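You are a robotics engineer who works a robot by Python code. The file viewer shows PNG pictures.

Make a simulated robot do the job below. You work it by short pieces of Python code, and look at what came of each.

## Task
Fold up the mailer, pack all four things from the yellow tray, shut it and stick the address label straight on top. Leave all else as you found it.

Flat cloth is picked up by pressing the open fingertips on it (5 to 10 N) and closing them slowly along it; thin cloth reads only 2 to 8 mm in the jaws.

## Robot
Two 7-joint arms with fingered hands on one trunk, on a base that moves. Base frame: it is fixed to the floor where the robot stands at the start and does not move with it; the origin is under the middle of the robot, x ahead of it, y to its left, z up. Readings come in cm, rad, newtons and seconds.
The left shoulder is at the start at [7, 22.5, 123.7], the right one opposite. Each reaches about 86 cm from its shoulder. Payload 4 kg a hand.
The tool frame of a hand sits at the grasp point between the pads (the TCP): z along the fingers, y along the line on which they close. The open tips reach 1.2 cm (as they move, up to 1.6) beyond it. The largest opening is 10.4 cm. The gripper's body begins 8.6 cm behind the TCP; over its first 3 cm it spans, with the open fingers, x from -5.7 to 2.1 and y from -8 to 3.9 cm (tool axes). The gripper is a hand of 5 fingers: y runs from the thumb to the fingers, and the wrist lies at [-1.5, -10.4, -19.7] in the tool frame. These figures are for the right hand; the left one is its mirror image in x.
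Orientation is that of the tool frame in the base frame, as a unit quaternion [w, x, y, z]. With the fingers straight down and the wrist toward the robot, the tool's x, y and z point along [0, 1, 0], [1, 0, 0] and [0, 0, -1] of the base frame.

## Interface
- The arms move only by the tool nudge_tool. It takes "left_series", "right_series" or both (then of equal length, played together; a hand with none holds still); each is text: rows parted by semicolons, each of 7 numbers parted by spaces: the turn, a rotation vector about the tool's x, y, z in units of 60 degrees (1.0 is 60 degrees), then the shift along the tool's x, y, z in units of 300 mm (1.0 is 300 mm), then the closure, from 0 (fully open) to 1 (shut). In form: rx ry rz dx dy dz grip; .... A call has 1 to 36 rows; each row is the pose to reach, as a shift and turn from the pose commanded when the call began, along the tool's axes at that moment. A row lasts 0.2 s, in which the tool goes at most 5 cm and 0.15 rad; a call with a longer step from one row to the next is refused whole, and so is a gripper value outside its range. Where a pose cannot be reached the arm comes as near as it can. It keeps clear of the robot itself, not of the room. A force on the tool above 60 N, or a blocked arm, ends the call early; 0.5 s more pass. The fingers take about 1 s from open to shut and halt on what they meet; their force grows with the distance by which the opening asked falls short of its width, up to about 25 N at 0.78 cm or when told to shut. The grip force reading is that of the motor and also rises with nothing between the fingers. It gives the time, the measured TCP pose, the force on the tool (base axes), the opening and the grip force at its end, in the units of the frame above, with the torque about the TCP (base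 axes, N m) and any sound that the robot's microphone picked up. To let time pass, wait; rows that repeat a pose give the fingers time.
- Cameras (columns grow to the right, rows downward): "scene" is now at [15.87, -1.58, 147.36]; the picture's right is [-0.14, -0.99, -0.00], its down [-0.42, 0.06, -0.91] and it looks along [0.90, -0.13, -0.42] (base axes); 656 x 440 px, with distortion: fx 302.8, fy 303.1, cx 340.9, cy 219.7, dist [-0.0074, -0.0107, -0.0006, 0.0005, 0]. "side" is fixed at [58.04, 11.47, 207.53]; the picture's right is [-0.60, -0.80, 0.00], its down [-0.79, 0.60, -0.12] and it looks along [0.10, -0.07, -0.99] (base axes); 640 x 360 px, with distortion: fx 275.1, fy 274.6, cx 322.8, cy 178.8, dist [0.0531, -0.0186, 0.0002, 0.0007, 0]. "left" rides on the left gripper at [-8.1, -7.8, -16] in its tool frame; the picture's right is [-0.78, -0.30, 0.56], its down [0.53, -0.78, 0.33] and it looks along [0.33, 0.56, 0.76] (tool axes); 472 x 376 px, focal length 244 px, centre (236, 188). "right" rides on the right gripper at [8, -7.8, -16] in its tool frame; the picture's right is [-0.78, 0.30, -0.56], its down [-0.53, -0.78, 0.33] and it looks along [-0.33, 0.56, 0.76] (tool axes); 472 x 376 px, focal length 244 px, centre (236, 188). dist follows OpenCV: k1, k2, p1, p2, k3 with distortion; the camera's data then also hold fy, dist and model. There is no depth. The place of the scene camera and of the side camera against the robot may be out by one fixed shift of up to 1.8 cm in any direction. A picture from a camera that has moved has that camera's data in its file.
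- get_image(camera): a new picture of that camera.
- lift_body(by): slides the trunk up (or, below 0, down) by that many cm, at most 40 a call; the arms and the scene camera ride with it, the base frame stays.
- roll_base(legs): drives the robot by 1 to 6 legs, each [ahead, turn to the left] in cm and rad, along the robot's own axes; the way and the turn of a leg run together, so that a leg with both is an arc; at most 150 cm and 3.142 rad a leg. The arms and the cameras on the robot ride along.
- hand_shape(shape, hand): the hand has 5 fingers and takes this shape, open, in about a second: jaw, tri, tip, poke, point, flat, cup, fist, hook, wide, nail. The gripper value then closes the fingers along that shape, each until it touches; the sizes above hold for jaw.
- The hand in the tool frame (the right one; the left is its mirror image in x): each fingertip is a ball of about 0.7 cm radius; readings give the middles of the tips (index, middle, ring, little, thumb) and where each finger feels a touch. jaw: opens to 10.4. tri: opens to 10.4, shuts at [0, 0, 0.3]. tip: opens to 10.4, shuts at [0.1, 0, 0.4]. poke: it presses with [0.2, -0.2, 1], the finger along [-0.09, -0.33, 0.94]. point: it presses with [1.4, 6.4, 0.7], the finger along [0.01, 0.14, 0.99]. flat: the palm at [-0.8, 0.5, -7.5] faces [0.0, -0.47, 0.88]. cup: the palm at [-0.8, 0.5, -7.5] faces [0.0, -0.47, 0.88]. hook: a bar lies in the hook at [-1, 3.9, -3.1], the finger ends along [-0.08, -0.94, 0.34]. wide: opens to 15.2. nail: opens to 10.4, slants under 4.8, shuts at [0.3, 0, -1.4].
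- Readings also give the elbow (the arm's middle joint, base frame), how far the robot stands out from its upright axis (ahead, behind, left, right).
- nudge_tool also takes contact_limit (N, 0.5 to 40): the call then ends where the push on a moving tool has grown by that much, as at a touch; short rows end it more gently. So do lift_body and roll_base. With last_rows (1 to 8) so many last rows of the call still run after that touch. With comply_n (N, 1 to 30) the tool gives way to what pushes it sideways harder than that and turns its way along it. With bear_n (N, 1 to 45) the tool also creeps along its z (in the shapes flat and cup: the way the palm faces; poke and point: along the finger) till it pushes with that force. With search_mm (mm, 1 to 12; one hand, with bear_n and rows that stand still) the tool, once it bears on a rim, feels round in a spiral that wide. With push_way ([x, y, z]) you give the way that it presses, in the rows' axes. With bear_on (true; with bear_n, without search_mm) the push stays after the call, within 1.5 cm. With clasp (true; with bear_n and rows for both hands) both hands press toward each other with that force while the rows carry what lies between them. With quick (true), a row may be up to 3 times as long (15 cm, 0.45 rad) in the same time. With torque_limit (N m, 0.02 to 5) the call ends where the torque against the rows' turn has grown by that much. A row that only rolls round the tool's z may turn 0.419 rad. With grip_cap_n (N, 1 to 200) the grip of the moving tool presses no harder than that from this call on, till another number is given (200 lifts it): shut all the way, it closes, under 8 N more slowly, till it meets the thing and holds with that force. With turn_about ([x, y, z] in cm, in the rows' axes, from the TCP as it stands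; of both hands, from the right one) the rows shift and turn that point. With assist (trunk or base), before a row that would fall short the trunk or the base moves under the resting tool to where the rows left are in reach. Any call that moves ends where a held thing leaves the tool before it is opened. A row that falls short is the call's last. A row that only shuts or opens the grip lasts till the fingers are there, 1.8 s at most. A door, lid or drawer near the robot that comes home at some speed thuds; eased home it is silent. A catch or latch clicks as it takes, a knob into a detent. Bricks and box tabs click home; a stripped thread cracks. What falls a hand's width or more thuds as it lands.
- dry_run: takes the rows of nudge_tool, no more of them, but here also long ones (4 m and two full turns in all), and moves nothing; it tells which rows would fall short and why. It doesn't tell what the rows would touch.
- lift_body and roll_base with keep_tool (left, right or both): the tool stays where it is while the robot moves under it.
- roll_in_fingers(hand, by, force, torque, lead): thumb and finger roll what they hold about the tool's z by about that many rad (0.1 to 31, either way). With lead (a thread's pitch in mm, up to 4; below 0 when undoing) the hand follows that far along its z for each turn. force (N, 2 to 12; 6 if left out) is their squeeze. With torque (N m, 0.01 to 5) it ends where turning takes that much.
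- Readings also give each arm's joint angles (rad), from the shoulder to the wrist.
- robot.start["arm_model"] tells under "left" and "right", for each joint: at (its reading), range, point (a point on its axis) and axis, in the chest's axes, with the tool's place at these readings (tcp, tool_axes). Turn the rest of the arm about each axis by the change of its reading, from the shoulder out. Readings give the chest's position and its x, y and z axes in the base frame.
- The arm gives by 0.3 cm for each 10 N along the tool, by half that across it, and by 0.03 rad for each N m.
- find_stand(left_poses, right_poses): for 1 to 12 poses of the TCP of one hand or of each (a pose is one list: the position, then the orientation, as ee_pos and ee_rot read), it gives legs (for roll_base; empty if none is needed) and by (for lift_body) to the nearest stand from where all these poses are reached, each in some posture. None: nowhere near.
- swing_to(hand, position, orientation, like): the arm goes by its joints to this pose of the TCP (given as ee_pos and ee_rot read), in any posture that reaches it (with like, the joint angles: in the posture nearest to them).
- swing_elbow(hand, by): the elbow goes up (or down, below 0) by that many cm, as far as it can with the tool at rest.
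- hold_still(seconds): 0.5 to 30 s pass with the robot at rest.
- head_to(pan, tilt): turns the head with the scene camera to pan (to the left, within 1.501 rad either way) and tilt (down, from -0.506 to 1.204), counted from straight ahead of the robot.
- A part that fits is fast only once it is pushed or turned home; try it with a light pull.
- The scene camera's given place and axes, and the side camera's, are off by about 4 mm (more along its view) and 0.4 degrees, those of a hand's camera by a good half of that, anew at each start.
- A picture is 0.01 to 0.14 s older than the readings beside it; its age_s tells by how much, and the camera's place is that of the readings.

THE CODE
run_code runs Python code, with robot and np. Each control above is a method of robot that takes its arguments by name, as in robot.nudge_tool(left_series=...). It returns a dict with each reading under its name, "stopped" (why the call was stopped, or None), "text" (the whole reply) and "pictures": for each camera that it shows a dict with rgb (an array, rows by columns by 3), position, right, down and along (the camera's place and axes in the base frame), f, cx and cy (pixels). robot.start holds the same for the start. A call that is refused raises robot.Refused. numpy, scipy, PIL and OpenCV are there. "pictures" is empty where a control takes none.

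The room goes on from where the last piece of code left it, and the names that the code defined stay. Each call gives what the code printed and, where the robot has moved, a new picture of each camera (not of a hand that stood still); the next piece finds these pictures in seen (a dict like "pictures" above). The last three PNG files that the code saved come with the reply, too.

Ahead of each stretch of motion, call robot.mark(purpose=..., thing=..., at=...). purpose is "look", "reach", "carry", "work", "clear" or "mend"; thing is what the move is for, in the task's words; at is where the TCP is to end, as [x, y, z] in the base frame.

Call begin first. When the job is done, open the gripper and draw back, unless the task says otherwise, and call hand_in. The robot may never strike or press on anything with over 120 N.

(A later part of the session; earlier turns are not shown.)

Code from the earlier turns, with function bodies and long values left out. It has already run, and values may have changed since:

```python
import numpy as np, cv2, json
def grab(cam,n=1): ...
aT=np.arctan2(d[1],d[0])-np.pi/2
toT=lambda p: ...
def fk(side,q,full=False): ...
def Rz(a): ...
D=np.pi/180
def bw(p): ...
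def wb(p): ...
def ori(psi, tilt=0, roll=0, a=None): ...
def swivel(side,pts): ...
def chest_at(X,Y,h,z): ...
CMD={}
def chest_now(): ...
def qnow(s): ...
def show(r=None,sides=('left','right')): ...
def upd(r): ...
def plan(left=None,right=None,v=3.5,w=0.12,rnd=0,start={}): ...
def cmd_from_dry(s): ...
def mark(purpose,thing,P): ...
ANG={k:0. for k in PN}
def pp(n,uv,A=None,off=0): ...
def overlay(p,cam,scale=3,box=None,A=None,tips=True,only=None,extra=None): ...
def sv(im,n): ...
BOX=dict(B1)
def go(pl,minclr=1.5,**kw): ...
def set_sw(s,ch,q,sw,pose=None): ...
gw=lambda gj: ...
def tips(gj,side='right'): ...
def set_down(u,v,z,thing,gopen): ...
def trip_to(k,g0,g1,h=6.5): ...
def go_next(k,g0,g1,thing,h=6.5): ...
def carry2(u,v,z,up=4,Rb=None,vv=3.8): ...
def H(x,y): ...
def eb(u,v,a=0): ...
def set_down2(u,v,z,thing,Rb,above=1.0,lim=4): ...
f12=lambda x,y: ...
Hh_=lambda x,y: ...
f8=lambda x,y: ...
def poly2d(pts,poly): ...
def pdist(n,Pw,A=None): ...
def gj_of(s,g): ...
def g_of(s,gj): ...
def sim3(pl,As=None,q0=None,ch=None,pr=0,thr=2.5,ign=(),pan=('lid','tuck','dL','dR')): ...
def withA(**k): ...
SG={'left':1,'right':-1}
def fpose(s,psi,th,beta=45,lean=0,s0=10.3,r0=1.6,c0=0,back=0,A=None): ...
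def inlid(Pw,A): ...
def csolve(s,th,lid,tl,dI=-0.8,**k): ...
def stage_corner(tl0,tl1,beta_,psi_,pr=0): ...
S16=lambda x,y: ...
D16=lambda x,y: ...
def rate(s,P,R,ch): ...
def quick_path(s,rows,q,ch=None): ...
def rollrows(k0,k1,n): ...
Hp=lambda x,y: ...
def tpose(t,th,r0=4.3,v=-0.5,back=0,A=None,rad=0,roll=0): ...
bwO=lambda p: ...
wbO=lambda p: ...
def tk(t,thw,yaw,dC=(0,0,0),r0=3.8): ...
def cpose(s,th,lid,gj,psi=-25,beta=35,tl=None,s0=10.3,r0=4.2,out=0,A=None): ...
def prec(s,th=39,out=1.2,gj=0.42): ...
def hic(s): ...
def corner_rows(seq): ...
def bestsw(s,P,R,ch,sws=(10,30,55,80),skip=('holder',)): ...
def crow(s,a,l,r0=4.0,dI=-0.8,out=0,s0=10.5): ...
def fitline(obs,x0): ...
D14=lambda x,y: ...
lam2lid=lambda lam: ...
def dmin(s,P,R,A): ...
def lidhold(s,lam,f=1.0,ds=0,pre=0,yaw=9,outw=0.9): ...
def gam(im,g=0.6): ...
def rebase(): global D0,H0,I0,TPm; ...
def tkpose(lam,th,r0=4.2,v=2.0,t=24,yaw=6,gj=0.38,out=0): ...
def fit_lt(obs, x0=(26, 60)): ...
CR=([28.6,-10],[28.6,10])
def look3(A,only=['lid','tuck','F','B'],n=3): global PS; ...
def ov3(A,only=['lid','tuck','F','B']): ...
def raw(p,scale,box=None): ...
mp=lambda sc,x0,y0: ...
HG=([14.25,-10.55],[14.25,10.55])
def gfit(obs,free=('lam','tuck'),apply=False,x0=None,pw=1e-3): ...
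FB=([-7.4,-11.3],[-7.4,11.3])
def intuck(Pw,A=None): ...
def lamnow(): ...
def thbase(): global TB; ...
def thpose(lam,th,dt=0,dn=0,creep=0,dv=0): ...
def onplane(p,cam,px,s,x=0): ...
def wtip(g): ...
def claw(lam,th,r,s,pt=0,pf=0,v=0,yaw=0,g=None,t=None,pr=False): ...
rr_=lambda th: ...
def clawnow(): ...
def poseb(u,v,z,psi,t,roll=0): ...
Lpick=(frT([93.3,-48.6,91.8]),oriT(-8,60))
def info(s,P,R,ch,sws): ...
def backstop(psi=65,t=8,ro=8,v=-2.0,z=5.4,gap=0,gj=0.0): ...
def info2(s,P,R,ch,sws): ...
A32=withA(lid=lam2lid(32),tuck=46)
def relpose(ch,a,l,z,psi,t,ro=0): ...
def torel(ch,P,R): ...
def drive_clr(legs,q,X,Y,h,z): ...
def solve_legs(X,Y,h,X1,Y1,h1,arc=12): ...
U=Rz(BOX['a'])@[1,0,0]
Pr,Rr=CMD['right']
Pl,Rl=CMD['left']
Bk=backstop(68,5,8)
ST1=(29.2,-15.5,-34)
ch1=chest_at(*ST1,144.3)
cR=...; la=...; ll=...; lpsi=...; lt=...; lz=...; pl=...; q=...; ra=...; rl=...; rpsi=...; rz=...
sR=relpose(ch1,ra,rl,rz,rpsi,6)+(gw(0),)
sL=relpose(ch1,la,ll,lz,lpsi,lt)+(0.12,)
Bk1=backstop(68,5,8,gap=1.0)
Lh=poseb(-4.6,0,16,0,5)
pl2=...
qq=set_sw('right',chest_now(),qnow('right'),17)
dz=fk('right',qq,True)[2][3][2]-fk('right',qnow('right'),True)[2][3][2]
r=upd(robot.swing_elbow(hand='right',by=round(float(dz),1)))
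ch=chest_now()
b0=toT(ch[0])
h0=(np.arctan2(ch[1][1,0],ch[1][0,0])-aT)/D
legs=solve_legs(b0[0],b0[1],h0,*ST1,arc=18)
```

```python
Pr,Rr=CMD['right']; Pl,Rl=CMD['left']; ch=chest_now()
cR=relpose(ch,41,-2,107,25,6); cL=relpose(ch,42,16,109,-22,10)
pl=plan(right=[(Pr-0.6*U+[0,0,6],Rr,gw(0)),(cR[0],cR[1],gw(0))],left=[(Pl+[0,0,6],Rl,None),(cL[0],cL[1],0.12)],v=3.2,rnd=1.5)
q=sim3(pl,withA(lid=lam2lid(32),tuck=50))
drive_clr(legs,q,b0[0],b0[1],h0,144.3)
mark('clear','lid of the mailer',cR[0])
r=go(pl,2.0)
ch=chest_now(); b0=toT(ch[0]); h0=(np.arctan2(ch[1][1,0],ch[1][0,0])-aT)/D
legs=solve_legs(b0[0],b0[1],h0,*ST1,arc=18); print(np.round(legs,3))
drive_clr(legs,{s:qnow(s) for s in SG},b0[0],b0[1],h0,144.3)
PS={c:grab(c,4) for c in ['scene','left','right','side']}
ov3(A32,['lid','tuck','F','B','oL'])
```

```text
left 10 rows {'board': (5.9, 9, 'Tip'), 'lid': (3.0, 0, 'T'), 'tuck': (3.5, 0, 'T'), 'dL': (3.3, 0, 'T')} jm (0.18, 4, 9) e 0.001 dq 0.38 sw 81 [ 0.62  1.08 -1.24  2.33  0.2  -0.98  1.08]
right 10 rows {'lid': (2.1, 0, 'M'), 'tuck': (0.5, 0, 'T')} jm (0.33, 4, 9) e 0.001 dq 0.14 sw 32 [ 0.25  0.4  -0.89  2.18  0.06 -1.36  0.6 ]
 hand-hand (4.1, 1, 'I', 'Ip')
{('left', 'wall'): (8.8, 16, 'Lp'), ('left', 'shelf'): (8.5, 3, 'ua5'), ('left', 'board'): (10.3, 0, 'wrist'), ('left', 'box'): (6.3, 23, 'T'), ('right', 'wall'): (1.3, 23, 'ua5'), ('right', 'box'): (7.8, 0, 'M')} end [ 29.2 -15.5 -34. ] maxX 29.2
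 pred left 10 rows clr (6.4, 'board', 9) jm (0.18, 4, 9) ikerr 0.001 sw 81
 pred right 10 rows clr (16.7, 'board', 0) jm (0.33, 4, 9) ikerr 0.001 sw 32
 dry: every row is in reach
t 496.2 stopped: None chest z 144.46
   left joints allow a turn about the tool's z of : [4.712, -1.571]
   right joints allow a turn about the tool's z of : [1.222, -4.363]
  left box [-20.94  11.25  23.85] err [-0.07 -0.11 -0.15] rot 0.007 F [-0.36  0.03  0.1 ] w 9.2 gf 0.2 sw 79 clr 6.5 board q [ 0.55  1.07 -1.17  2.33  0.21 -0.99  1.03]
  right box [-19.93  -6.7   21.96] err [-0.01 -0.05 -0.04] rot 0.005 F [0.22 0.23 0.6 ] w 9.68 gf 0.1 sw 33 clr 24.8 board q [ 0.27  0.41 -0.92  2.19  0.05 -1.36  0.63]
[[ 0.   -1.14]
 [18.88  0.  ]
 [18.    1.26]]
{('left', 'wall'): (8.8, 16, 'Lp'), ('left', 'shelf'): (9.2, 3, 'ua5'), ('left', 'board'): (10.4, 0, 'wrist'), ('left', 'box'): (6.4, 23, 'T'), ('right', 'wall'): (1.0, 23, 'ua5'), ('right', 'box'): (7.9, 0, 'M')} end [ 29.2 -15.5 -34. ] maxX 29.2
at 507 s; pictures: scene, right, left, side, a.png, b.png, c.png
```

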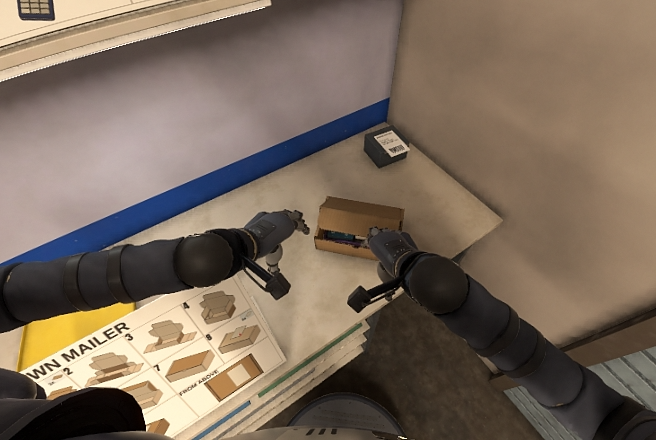

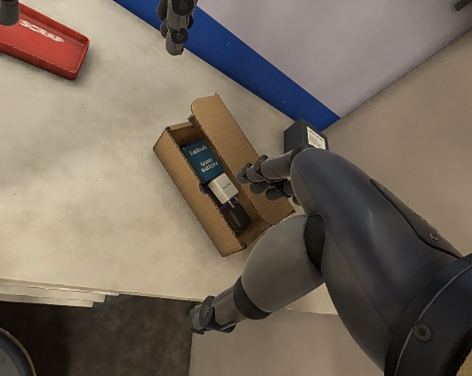

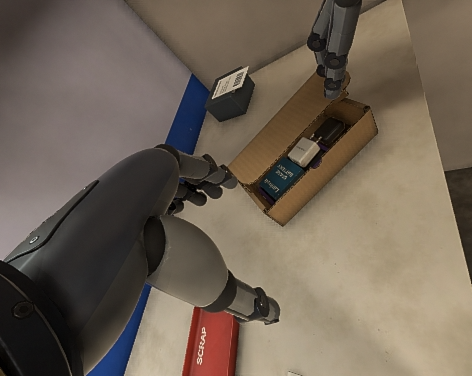

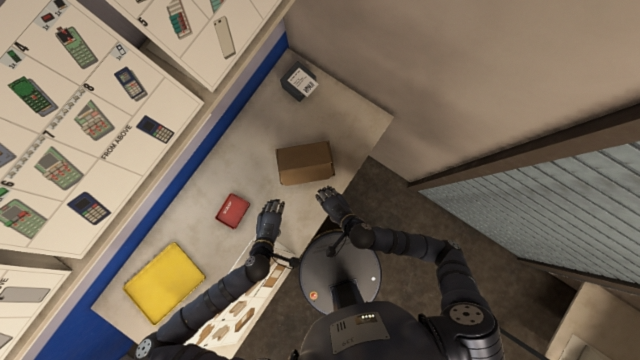

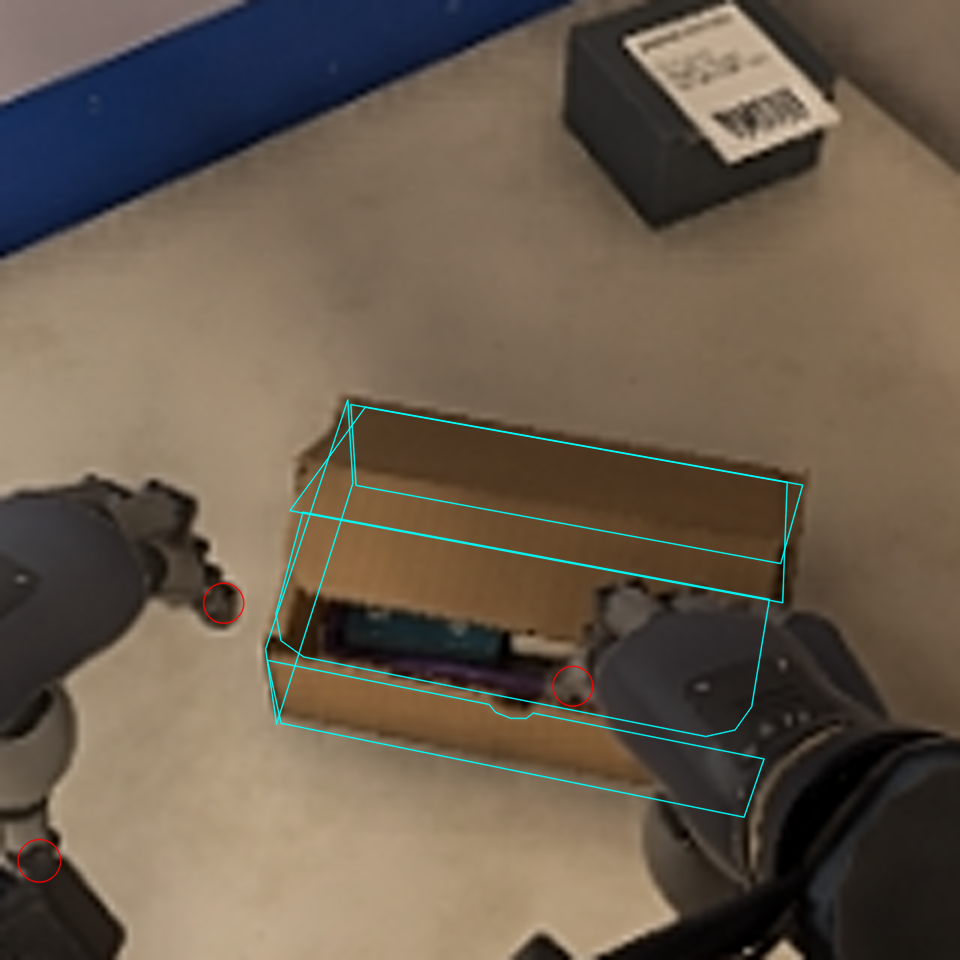

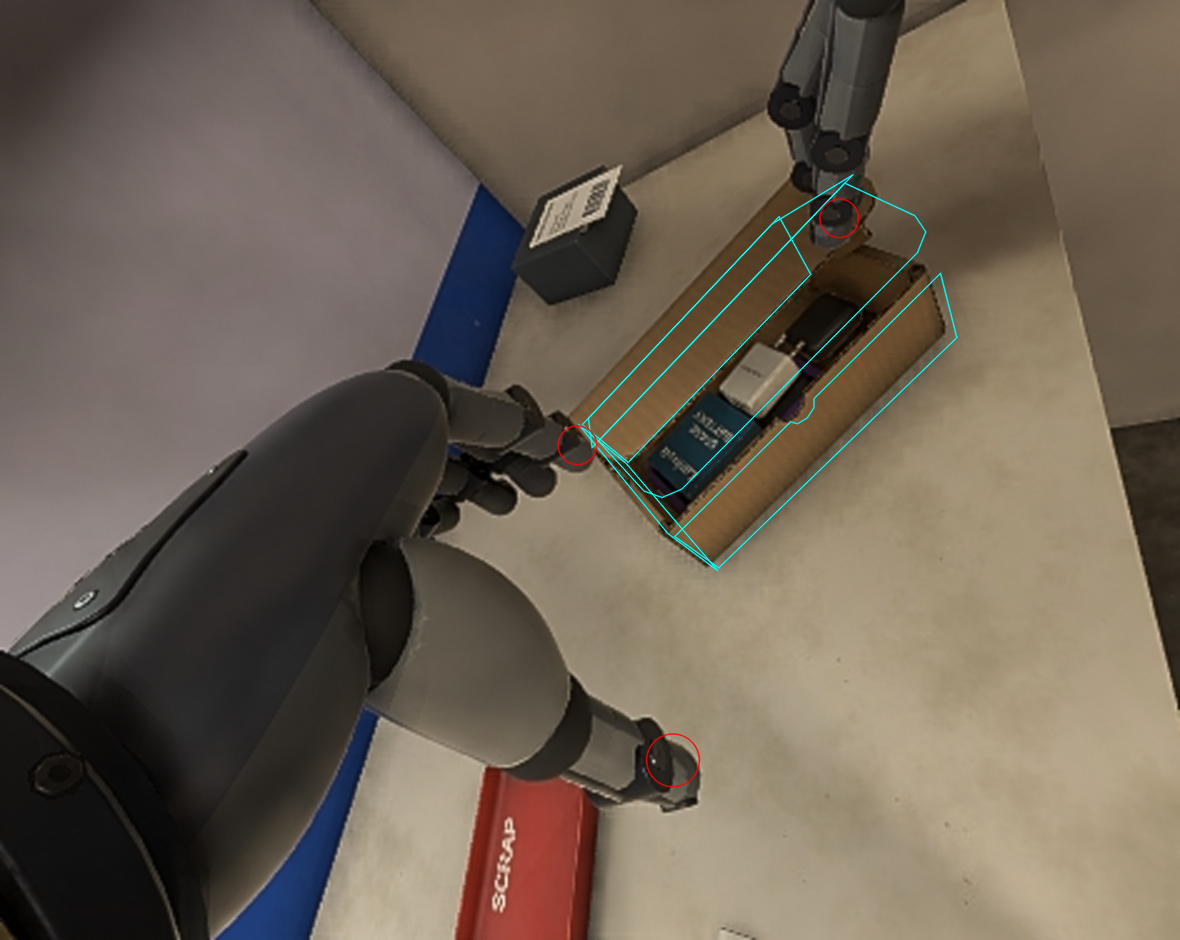

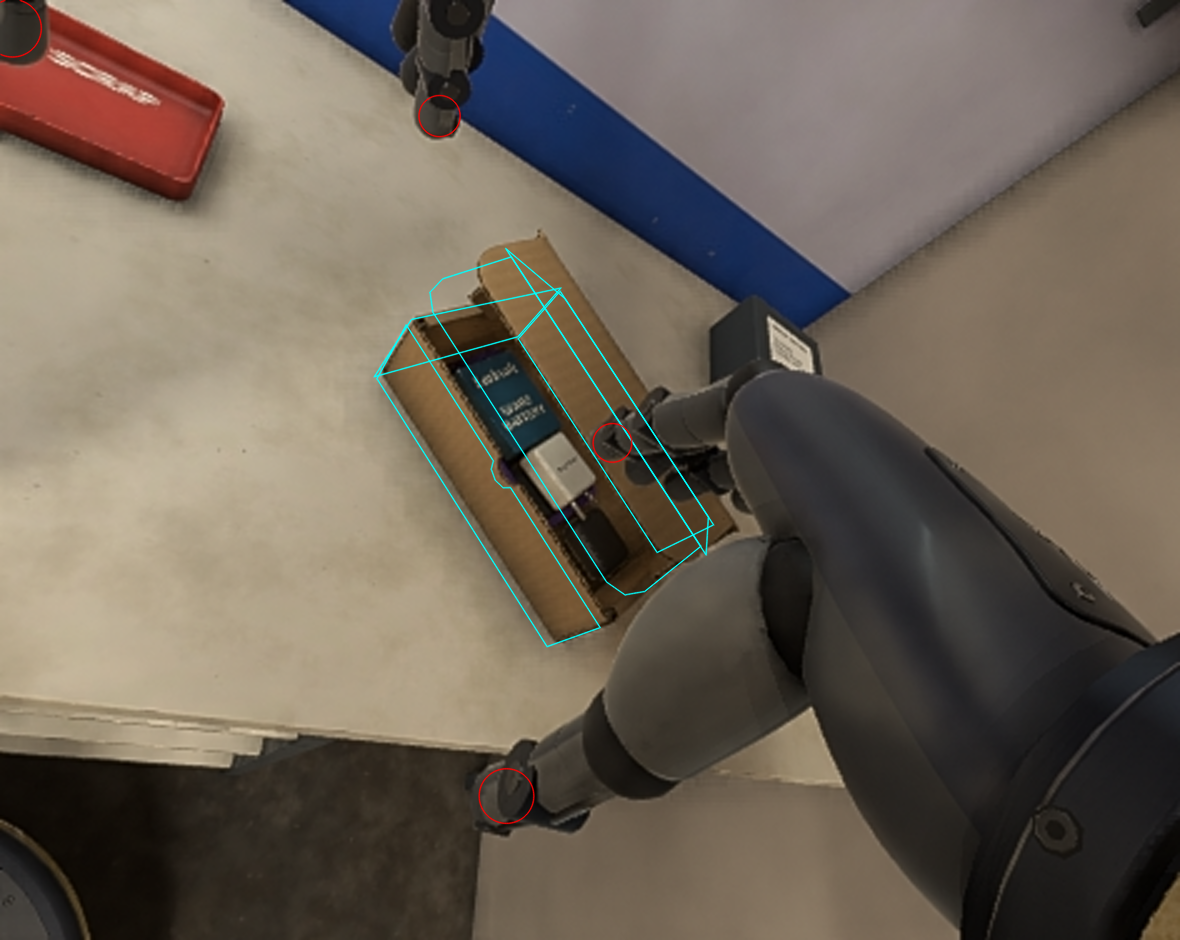

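```python
PSold=dict(PS)
qq=set_sw('right',chest_now(),qnow('right'),16); dz=fk('right',qq,True)[2][3][2]-fk('right',qnow('right'),True)[2][3][2]; print(dz)
tgt=chest_at(*ST1,144.3); Pend=relpose(tgt,42,16,109,-22,10)[0]
mark('reach','mailer',Pend)
r=upd(robot.swing_elbow(hand='right',by=round(float(dz),1))); CMD['right']=cmd_from_dry('right'); show(r)
ch=chest_now(); b0=toT(ch[0]); h0=(np.arctan2(ch[1][1,0],ch[1][0,0])-aT)/D
legs=solve_legs(b0[0],b0[1],h0,*ST1,arc=18); print(np.round(legs,3))
drive_clr(legs,{s:qnow(s) for s in SG},b0[0],b0[1],h0,144.3)
swr=swivel('right',fk('right',qnow('right'),True)[2])/D
if swr<22 and not r['stopped']:
    r=upd(robot.roll_base(legs=[[round(float(d),1),round(float(a),3)] for d,a in legs]))
    for s in SG: CMD[s]=cmd_from_dry(s)
    show(r); ch=chest_now(); print(toT(ch[0]),(np.arctan2(ch[1][1,0],ch[1][0,0])-aT)/D)
```

```text
-2.8239667153982637
t 508.5 stopped: None chest z 144.34
  left box [-21.12  11.35  24.06] err [-0.25 -0.    0.06] rot 0.007 F [ 0.75  0.29 -0.1 ] w 9.2 gf 0.0 sw 79 clr 6.4 board q [ 0.55  1.07 -1.17  2.34  0.2  -0.99  1.03]
  right box [-19.9   -6.58  22.04] err [0.   0.04 0.03] rot 0.000 F [ 0.91  0.83 -1.1 ] w 9.68 gf 0.1 sw 20 clr 24.8 board q [ 0.12  0.28 -0.75  2.19  0.01 -1.37  0.41]
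[[ 0.   -1.14]
 [18.93  0.  ]
 [18.    1.26]]
{('left', 'wall'): (8.9, 16, 'Lp'), ('left', 'shelf'): (9.2, 3, 'ua5'), ('left', 'board'): (10.4, 0, 'wrist'), ('left', 'box'): (6.5, 23, 'T'), ('right', 'wall'): (5.3, 17, 'Lp'), ('right', 'box'): (7.9, 0, 'M')} end [ 29.2 -15.5 -34. ] maxX 29.2
t 517.2 stopped: None chest z 144.32
  left box [ 1.61 -7.   23.85] err [-0.09 -0.09 -0.13] rot 0.000 F [-0.61 -0.56 -0.1 ] w 9.2 gf 0.1 sw 79 clr 12.1 board q [ 0.55  1.06 -1.17  2.34  0.2  -1.    1.04]
  right box [  4.84 -24.7   22.  ] err [-0.   -0.16  0.08] rot 0.000 F [-0.54  0.16  0.  ] w 9.68 gf 0.1 sw 20 clr 5.2 wall q [ 0.12  0.28 -0.75  2.18  0.   -1.37  0.42]
[ 29.21 -15.64 144.32] -34.153267009218865
at 518 s; pictures: scene, right, left, side
```

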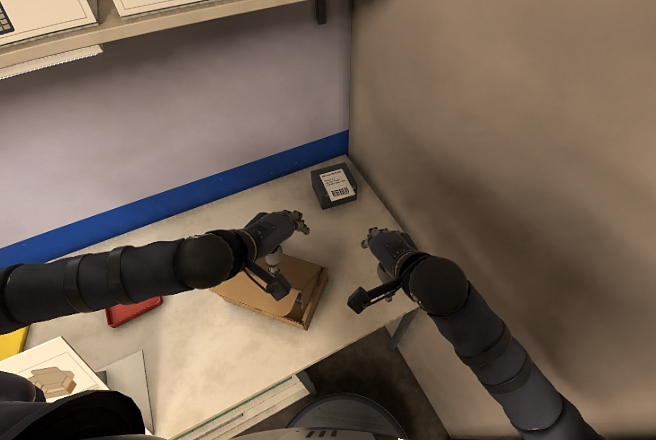

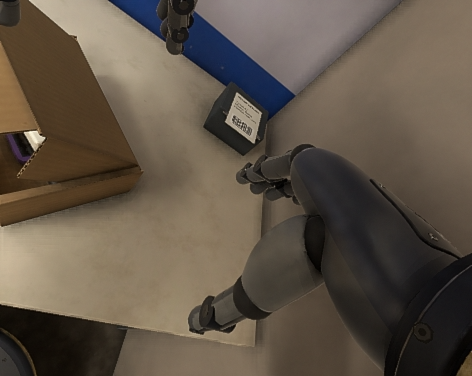

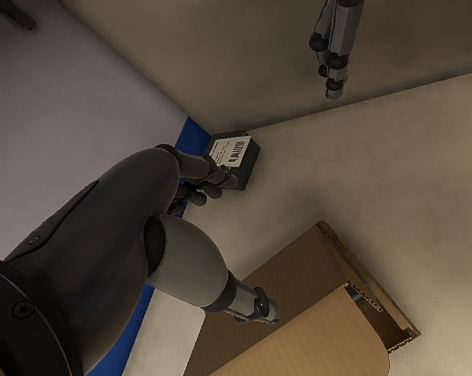

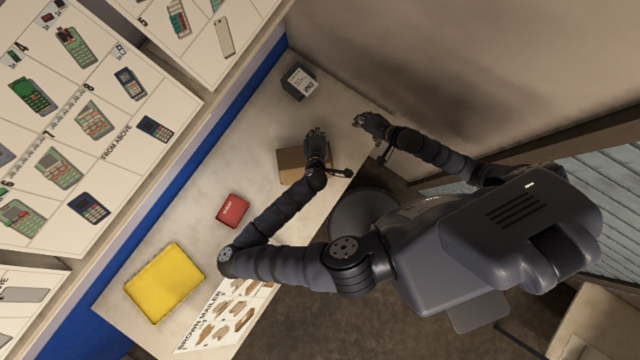

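```python
PS={c:grab(c,4) for c in ['scene','left','right','side']}
A40=withA(lid=lam2lid(41),tuck=46)
only=['lid','tuck','F','B','oR','dR']
sv(overlay(PS['scene'],'scene',8,(200,230,350,345),A=A40,only=only),'a.png')
sv(overlay(PS['left'],'left',5,(170,200,440,376),A=A40,only=only),'b.png')
sv(overlay(PS['right'],'right',5,(0,0,200,240),A=A40,only=only),'c.png')
```

```text
at 530 s; pictures: a.png, b.png, c.png
```

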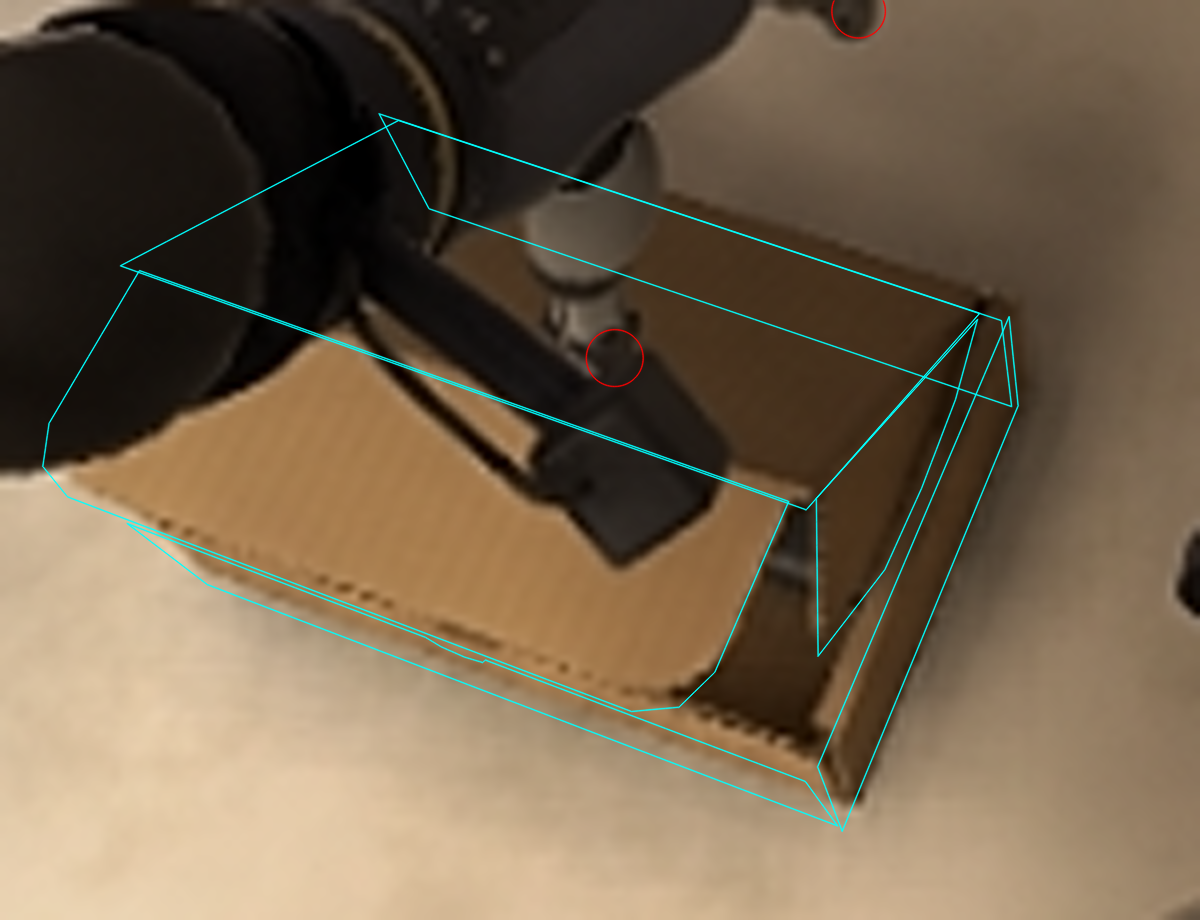

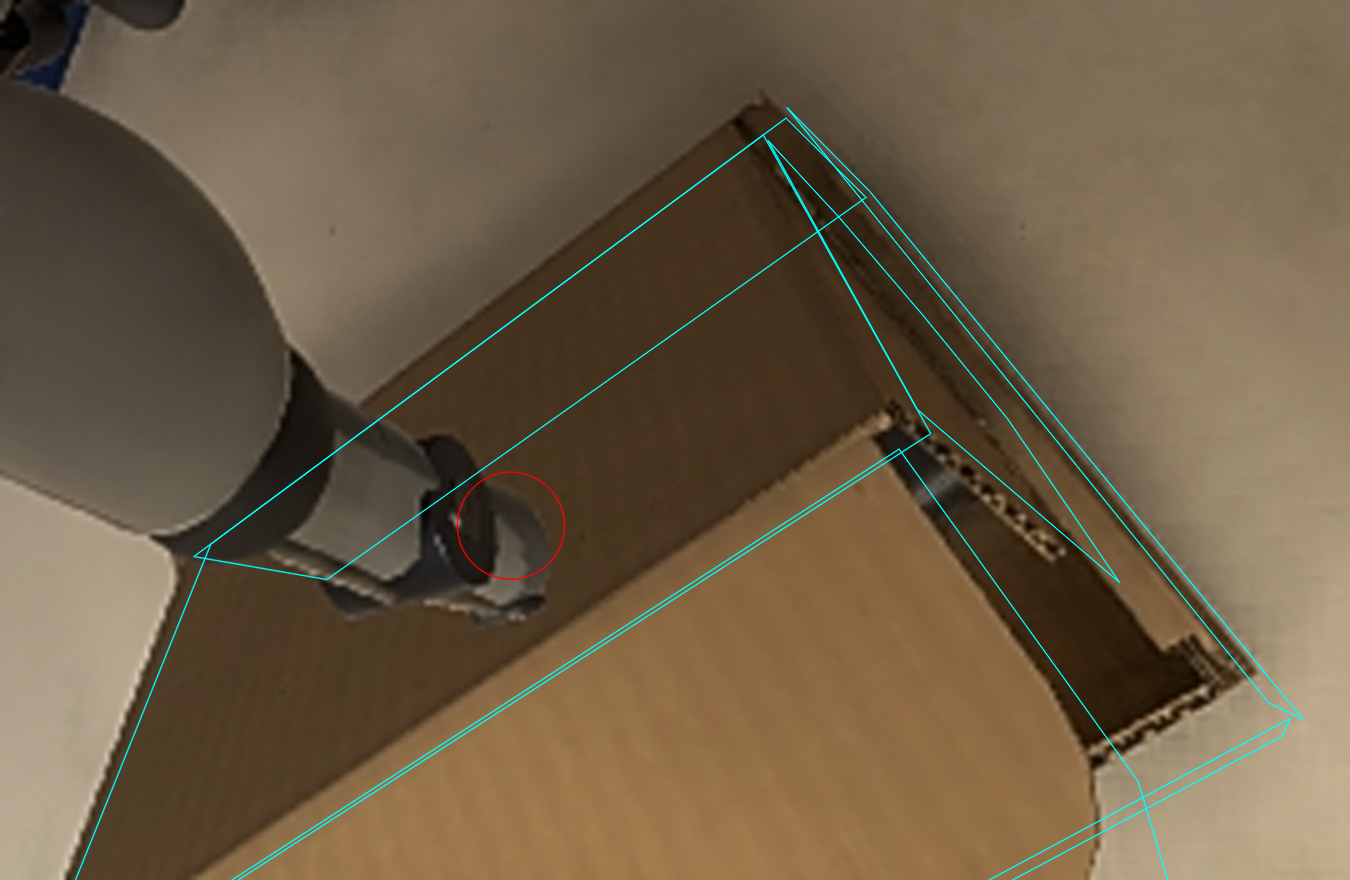

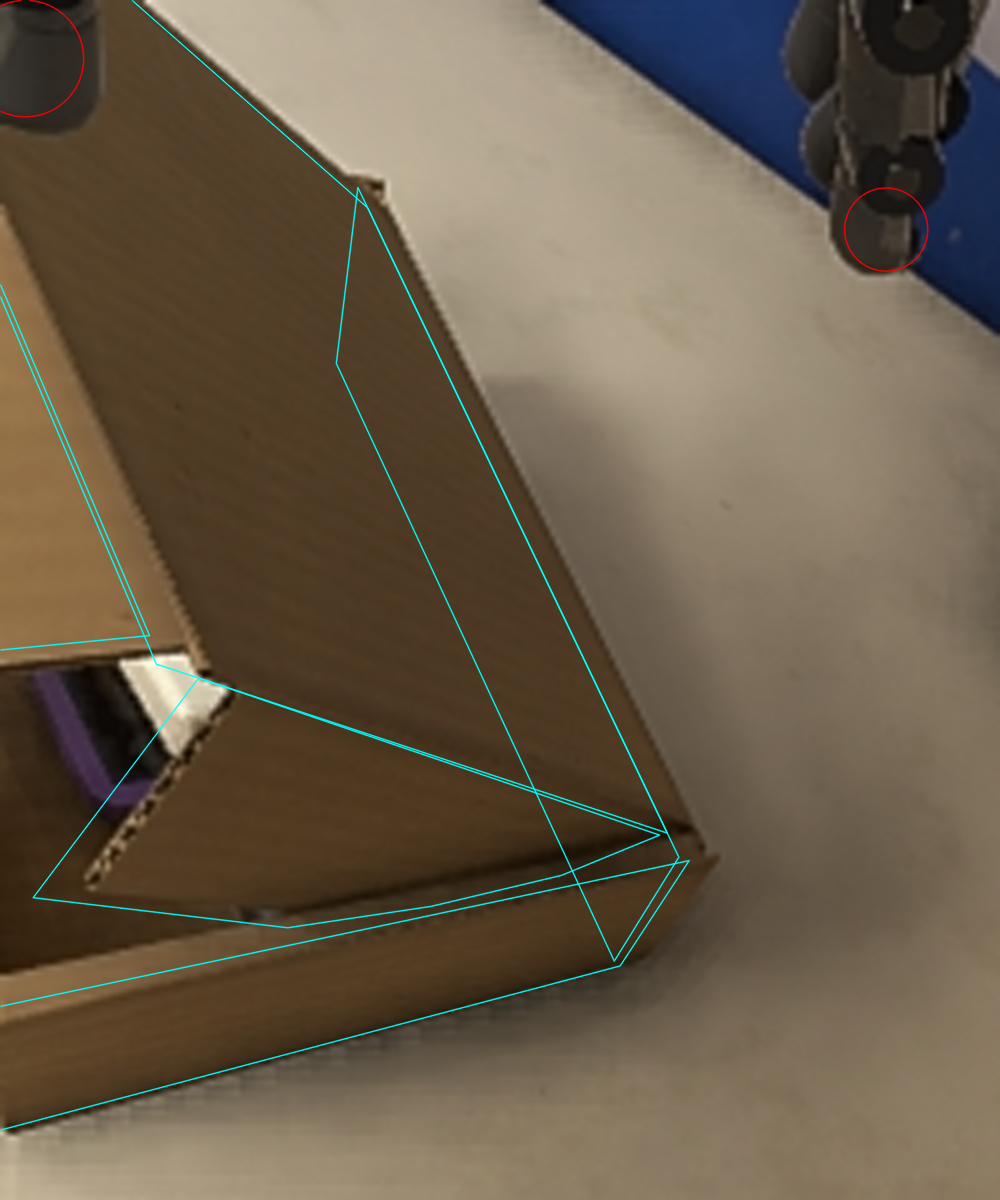

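```python
Sa=mp(8,200,230); Lb=mp(5,170,200); Rc=mp(5,0,0)
ORb=([-7.5,-11.5],[7.5,-11.5])
obs=[('scene','lid',HG,Sa(700,201)),('scene','lid',HG,Sa(950,283)),('scene','oR',[-7.5,-11.5],Sa(857,808)),('scene','lid',CR,Sa(760,472)),('scene','lid',CR,Sa(430,353)),('scene','F',FB,Sa(400,645)),('scene','oR',ORb,Sa(950,590)),
     ('left','lid',HG,Lb(400,373)),('left','lid',HG,Lb(700,145)),('left','oR',[7.5,-18.45],Lb(764,92)),('left','oR',[-7.5,-11.5],Lb(1258,672)),('left','lid',CR,Lb(300,805)),('left','lid',CR,Lb(800,467)),('left','lid',[28.7,-10.55],Lb(893,405)),('left','F',[-14.2,-11.3],Lb(1217,693)),
     ('right','lid',HG,Rc(450,335)),('right','lid',HG,Rc(650,748)),('right','oR',[7.5,-18.45],Rc(720,857)),('right','oL',[7.5,18.45],Rc(384,180)),('right','oR',ORb,Rc(100,1107)),('right','oR',ORb,Rc(600,970)),('right','lid',CR,Rc(50,312)),('right','lid',CR,Rc(170,585))]
ANG['tuck']=46
x=gfit(obs,('lam',),x0=[42],apply=True)
only=['lid','tuck','F','B','oR','dR']
sv(overlay(PS['side'],'side',14,(266,135,346,205),only=only+['oL']),'a.png')
sv(overlay(PS['left'],'left',5,(170,200,440,376),only=only),'b.png')
sv(overlay(PS['right'],'right',5,(0,0,200,240),only=only),'c.png')
```

```text
du dv yaw [0.72 0.16 0.58] {'lam': np.float64(39.3)} res [-0.7 -1.  -0.4 -0.3 -0.3  0.5 -0.6  1.1 -0.2 -0.3  0.2 -0.4  1.3  0.5 -0.   0.1  0.9 -0.   2.7  0.3 -0.6 -1.1 -0.4 -0.6 -0.4 -0.6  0.3  0.2 -0.2 -0.4]
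T [ 77.5 -20.4  85. ] alpha -46.6
at 530 s; pictures: a.png, b.png, c.png
```

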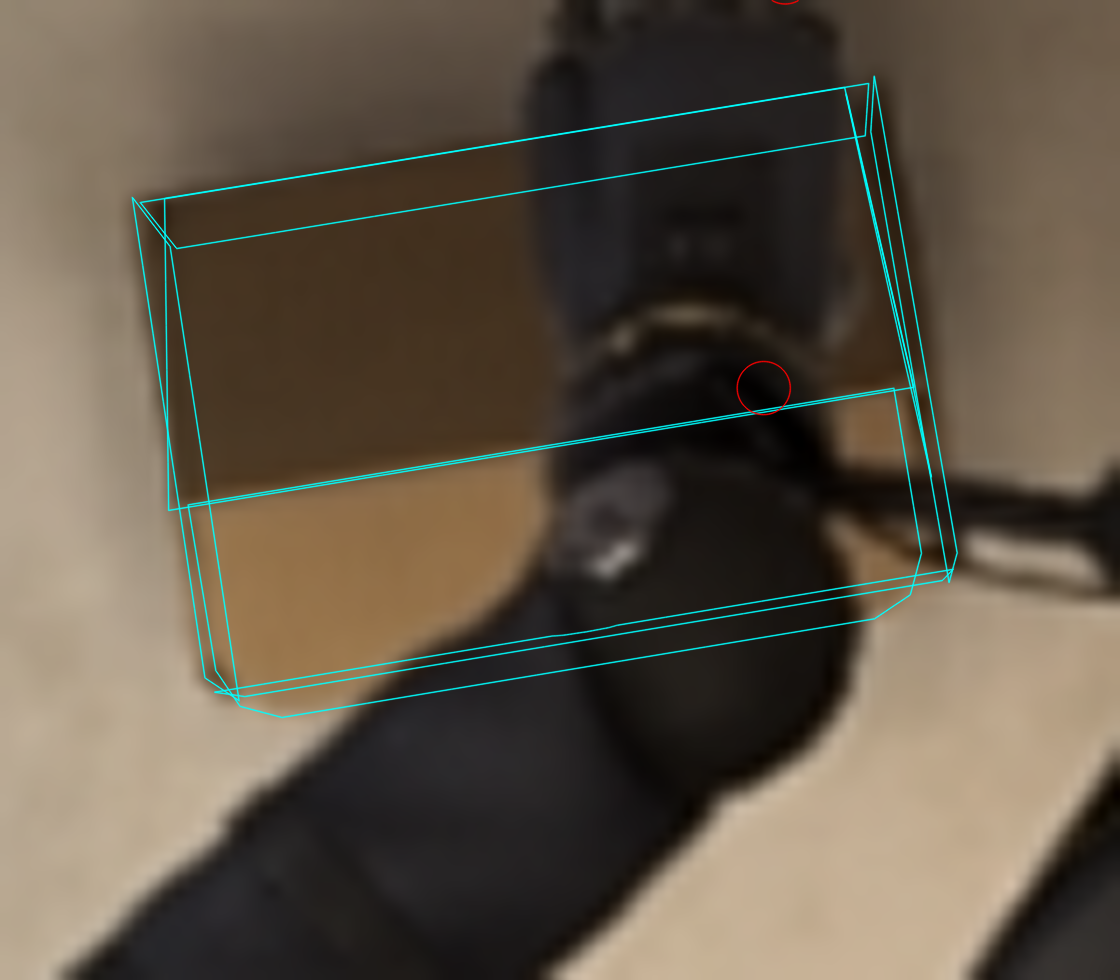

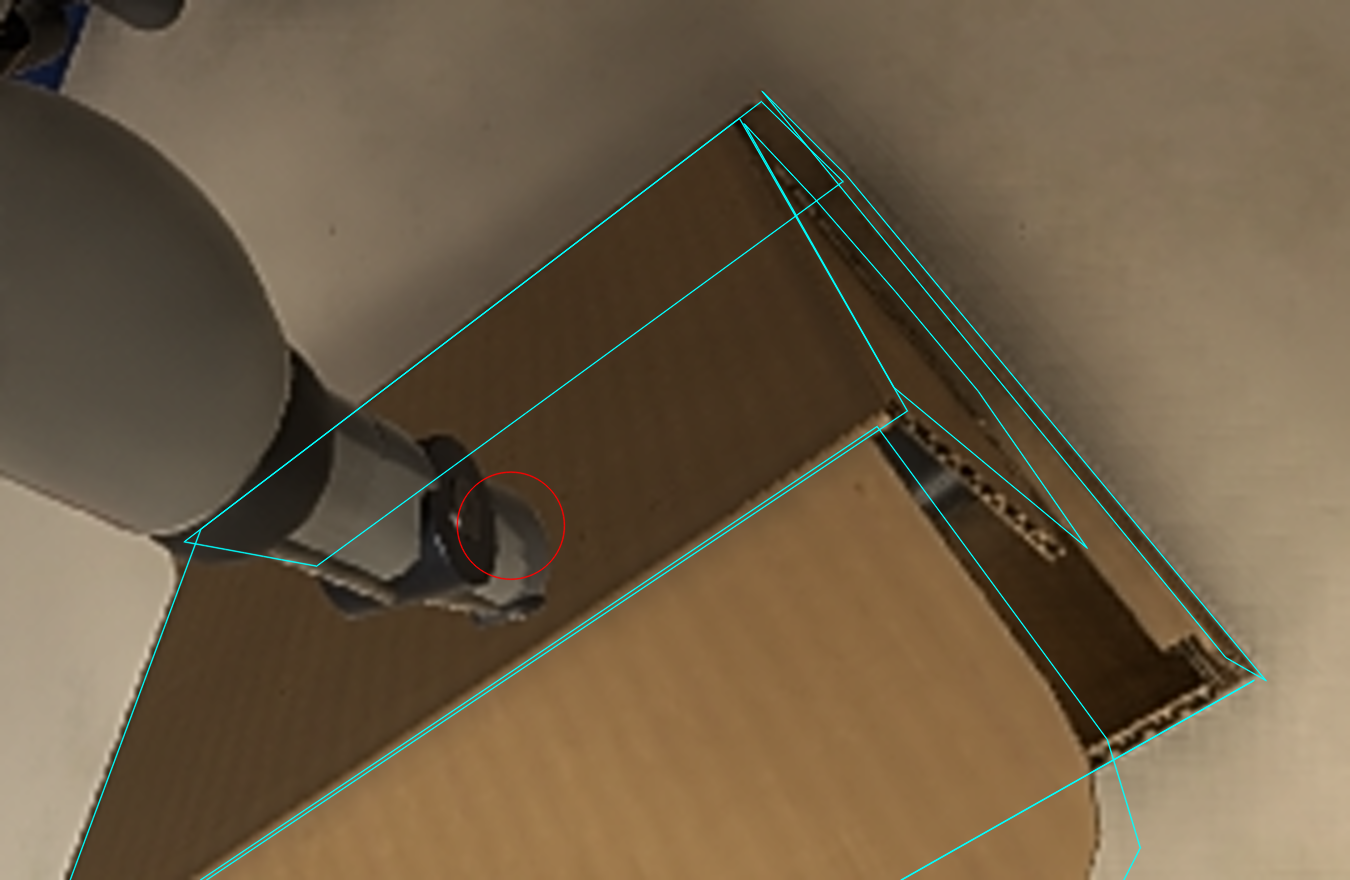

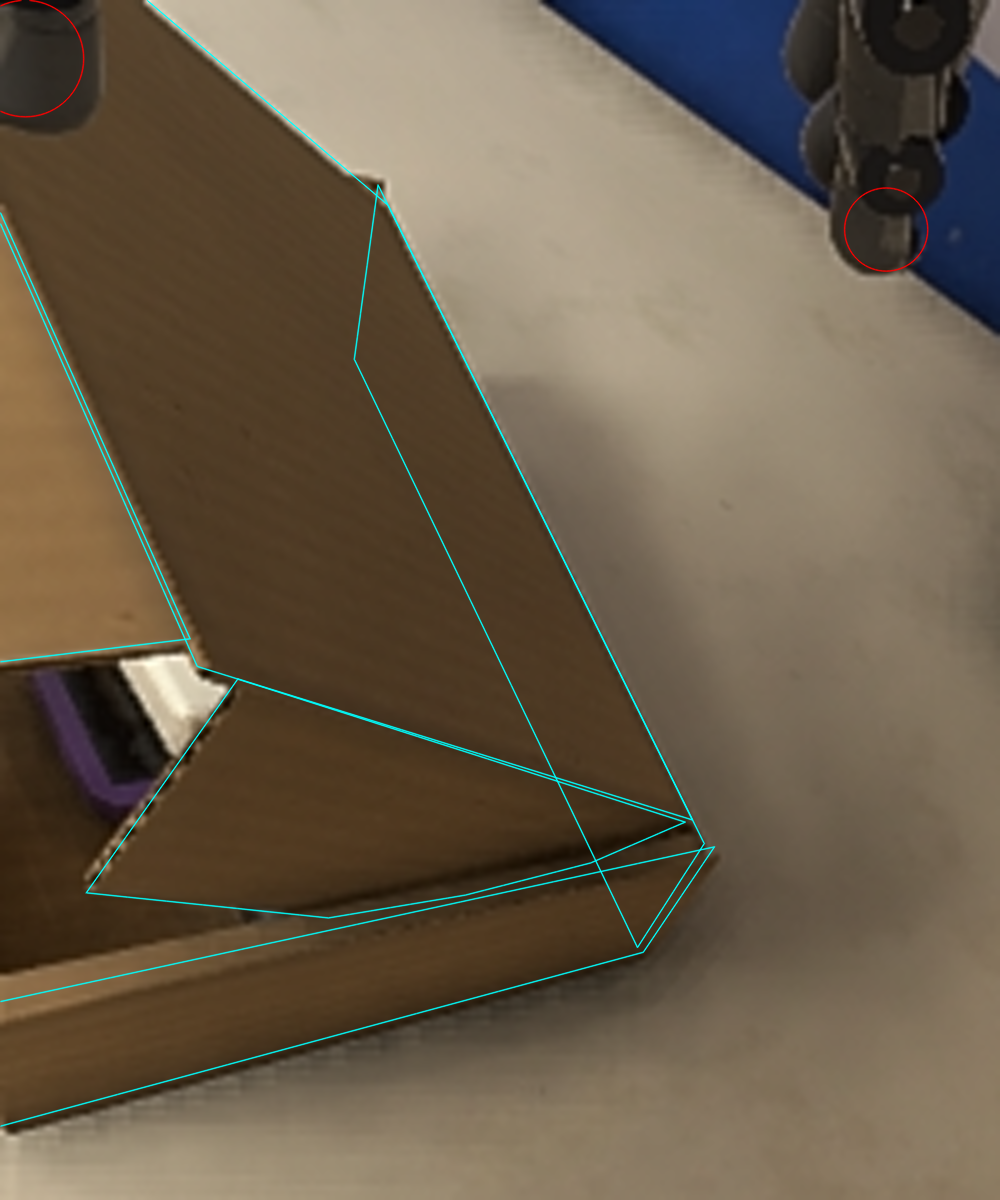

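```python
def clawL(lam,th,r,t=None,s=None,gj=0.25,pt=0,pf=0,v=-0.2,yaw=0,pr=False):
    A=withA(lid=lam2lid(lam),tuck=th); T=tips(gj,'left')
    a=pp('tuck',[28.6+r,v],A,-0.98+pt)[0]
    def mk(t): R=ori(yaw,t,0); return bw(a)-R@T[4],R
    def gap(t): P,R=mk(t); return -inlid(P+T[:2]@R.T,A)[:,2].max()-0.92
    if t is None:
        from scipy.optimize import brentq
        t=brentq(lambda x:gap(x)+pf,-20,50)
    P,R=mk(t)
    if pr: print('lam',lam,'th',th,'thumb',a.round(2),'t %.1f'%t,'TCP',wb(P).round(2),'fing',inlid(P+R@T[1],A)[0].round(1),'gap %.2f'%gap(t),'tip',pp('tuck',[34.9,0],A)[0][[0,2]].round(2))
    return P,R,gj
SW=[(39.3,46,5.5),(38.5,55,5.35),(35.5,63,5.2),(32.5,73,5.0),(31,83,4.85),(30.3,93,4.7),(30,103,4.55)]
tS=11
Hov=clawL(39.3,46,5.5,tS,pt=-1.2,pr=True)
W=[clawL(*x,tS,pr=True) for x in SW]
clawL(30,103,4.55,pr=True); Lo=clawL(21.5,103,4.5,pr=True)
U=Rz(BOX['a'])@[1,0,0]
Bk=backstop(68,5,8,v=-1.6,gap=0.15); Bk1=backstop(68,5,8,v=-1.6,gap=1.2)
pl=plan(right=[(Bk1[0]+[0,0,9]+1.0*U,Bk1[1],None),(Bk1[0]+[0,0,0.8],Bk1[1],None),Bk],left=[(Hov[0]+[0,0,3.5],Hov[1],0.25),Hov],v=3.0,rnd=1.6)
q=sim3(pl,ANG,pr=3)
pl2=plan(left=W+[Lo],v=0.8,w=0.05,start={'left':Hov}); n=len(pl2['left']); pl2['right']=[Bk]*n
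q2=sim3(pl2,withA(lid=lam2lid(21.5),tuck=103),q0=q,pr=4,pan=())
```

```text
lam 39.3 th 46 thumb [-9.49 -0.2  17.56] t 11.0 TCP [-4.92 -0.2  18.68] fing [13.7 -9.7 -4.6] gap 3.68 tip [-10.03  15.3 ]
lam 39.3 th 46 thumb [-9.35 -0.2  16.37] t 11.0 TCP [-4.78 -0.2  17.49] fing [12.8 -9.7 -3.8] gap 2.85 tip [-10.03  15.3 ]
lam 38.5 th 55 thumb [-9.31 -0.2  15.3 ] t 11.0 TCP [-4.74 -0.2  16.42] fing [12.  -9.6 -3.1] gap 2.22 tip [-9.94 14.09]
lam 35.5 th 63 thumb [-9.42 -0.2  13.75] t 11.0 TCP [-4.85 -0.2  14.87] fing [11.1 -9.6 -2.4] gap 1.52 tip [-9.94 12.37]
lam 32.5 th 73 thumb [-9.21 -0.2  12.16] t 11.0 TCP [-4.64 -0.2  13.28] fing [ 9.9 -9.7 -1.8] gap 0.86 tip [-9.56 10.57]
lam 31 th 83 thumb [-8.73 -0.2  11.12] t 11.0 TCP [-4.16 -0.2  12.24] fing [ 8.9 -9.6 -1.4] gap 0.48 tip [-8.85  9.38]
lam 30.3 th 93 thumb [-8.09 -0.2  10.46] t 11.0 TCP [-3.52 -0.2  11.58] fing [ 8.  -9.7 -1.3] gap 0.34 tip [-7.95  8.59]
lam 30 th 103 thumb [-7.37 -0.2  10.06] t 11.0 TCP [-2.8  -0.2  11.18] fing [ 7.1 -9.7 -1.3] gap 0.40 tip [-6.94  8.1 ]
lam 30 th 103 thumb [-7.37 -0.2  10.06] t 7.9 TCP [-2.74 -0.2  10.93] fing [ 6.8 -9.7 -0.9] gap 0.00 tip [-6.94  8.1 ]
lam 21.5 th 103 thumb [-7.66 -0.2   7.9 ] t 16.0 TCP [-3.2  -0.2   9.42] fing [ 6.8 -9.7 -0.9] gap 0.00 tip [-6.95  5.98]
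   l 0 [ 0.6 -6.7 23.9] [ 0.54  1.08 -1.16  2.34  0.19 -0.99  1.05] sw 80 {}
   r 0 [  4.2 -23.7  21.4] [ 0.14  0.27 -0.76  2.14  0.04 -1.34  0.4 ] sw 20 {}
   l 3 [-1.5 -4.2 23.2] [ 0.45  1.18 -1.15  2.37  0.1  -0.95  1.15] sw 86 {}
   r 3 [  6.1 -16.8  18.4] [ 0.3   0.18 -0.81  1.85  0.26 -1.18  0.23] sw 23 {}
   l 6 [-3.7 -1.7 22.6] [ 0.37  1.28 -1.14  2.39 -0.01 -0.9   1.28] sw 93 {}
   r 6 [ 8.2 -9.6 15.1] [ 0.48  0.06 -0.87  1.45  0.55 -1.   -0.03] sw 27 {}
   l 9 [-4.9 -0.2 20.2] [ 0.29  1.3  -1.15  2.35 -0.14 -0.86  1.39] sw 98 {}
   r 9 [ 8.1 -7.3  8.2] [ 0.51 -0.03 -0.91  1.13  0.68 -0.79 -0.25] sw 27 {'walls': (0.6, 'T'), 'lid': (1.5, 'T'), 'dR': (1.4, 'T')}
   l 11 [-4.9 -0.2 18.7] [ 0.27  1.27 -1.16  2.31 -0.18 -0.84  1.4 ] sw 98 {'tuck': (1.4, 'T')}
   r 11 [ 6.8 -7.3  5.1] [ 0.48 -0.05 -0.93  1.05  0.69 -0.71 -0.29] sw 26 {'walls': (-0.3, 'I'), 'lid': (0.9, 'Tmc'), 'dR': (1.0, 'Tmc')}
left 12 rows {'lid': (3.8, 11, 'M'), 'tuck': (1.4, 11, 'T')} jm (0.12, 4, 6) e 0.001 dq 0.05 sw 98 [ 0.27  1.27 -1.16  2.31 -0.18 -0.84  1.4 ]
right 12 rows {'wall': (5.4, 0, 'ua5'), 'walls': (-0.3, 11, 'I'), 'table': (3.7, 11, 'T'), 'lid': (0.9, 11, 'Tmc'), 'tuck': (4.0, 11, 'cam'), 'dR': (1.0, 11, 'Tmc')} jm (0.35, 2, 11) e 0.001 dq 0.16 sw 26 [ 0.48 -0.05 -0.93  1.05  0.69 -0.71 -0.29]
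 hand-hand (5.8, 1, 'cam', 'cam')
   l 0 [-4.9 -0.2 18.3] [ 0.27  1.27 -1.16  2.3  -0.19 -0.83  1.41] sw 98 {}
   r 0 [ 6.8 -7.3  5.1] [ 0.48 -0.05 -0.93  1.05  0.69 -0.71 -0.29] sw 26 {'walls': (-0.3, 'I')}
   l 4 [-4.8 -0.2 15.5] [ 0.23  1.21 -1.17  2.21 -0.26 -0.8   1.44] sw 98 {}
   r 4 [ 6.8 -7.3  5.1] [ 0.48 -0.05 -0.93  1.05  0.69 -0.71 -0.29] sw 26 {'walls': (-0.3, 'I')}
   l 8 [-4.3 -0.2 12.6] [ 0.21  1.15 -1.18  2.12 -0.32 -0.76  1.46] sw 96 {}
   r 8 [ 6.8 -7.3  5.1] [ 0.48 -0.05 -0.93  1.05  0.69 -0.71 -0.29] sw 26 {'walls': (-0.3, 'I')}
   l 12 [-3.  -0.2 10.4] [ 0.19  1.08 -1.16  2.01 -0.42 -0.71  1.51] sw 94 {'walls': (1.4, 'T')}
   r 12 [ 6.8 -7.3  5.1] [ 0.48 -0.05 -0.93  1.05  0.69 -0.71 -0.29] sw 26 {'walls': (-0.3, 'I')}
   l 14 [-3.2 -0.2  9.4] [ 0.13  1.06 -1.13  1.98 -0.56 -0.69  1.6 ] sw 94 {'walls': (0.2, 'T')}
   r 14 [ 6.8 -7.3  5.1] [ 0.48 -0.05 -0.93  1.05  0.69 -0.71 -0.29] sw 26 {'walls': (-0.3, 'I')}
left 15 rows {'walls': (0.2, 14, 'T')} jm (0.22, 4, 0) e 0.001 dq 0.11 sw 94 [ 0.13  1.06 -1.13  1.98 -0.56 -0.69  1.6 ]
right 15 rows {'walls': (-0.3, 0, 'I'), 'table': (3.7, 14, 'T')} jm (0.35, 2, 0) e 0.000 dq 0.00 sw 26 [ 0.48 -0.05 -0.93  1.05  0.69 -0.71 -0.29]
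 hand-hand (5.2, 11, 'I', 'Ik')
at 530 s; pictures: none, as the robot has not moved
```

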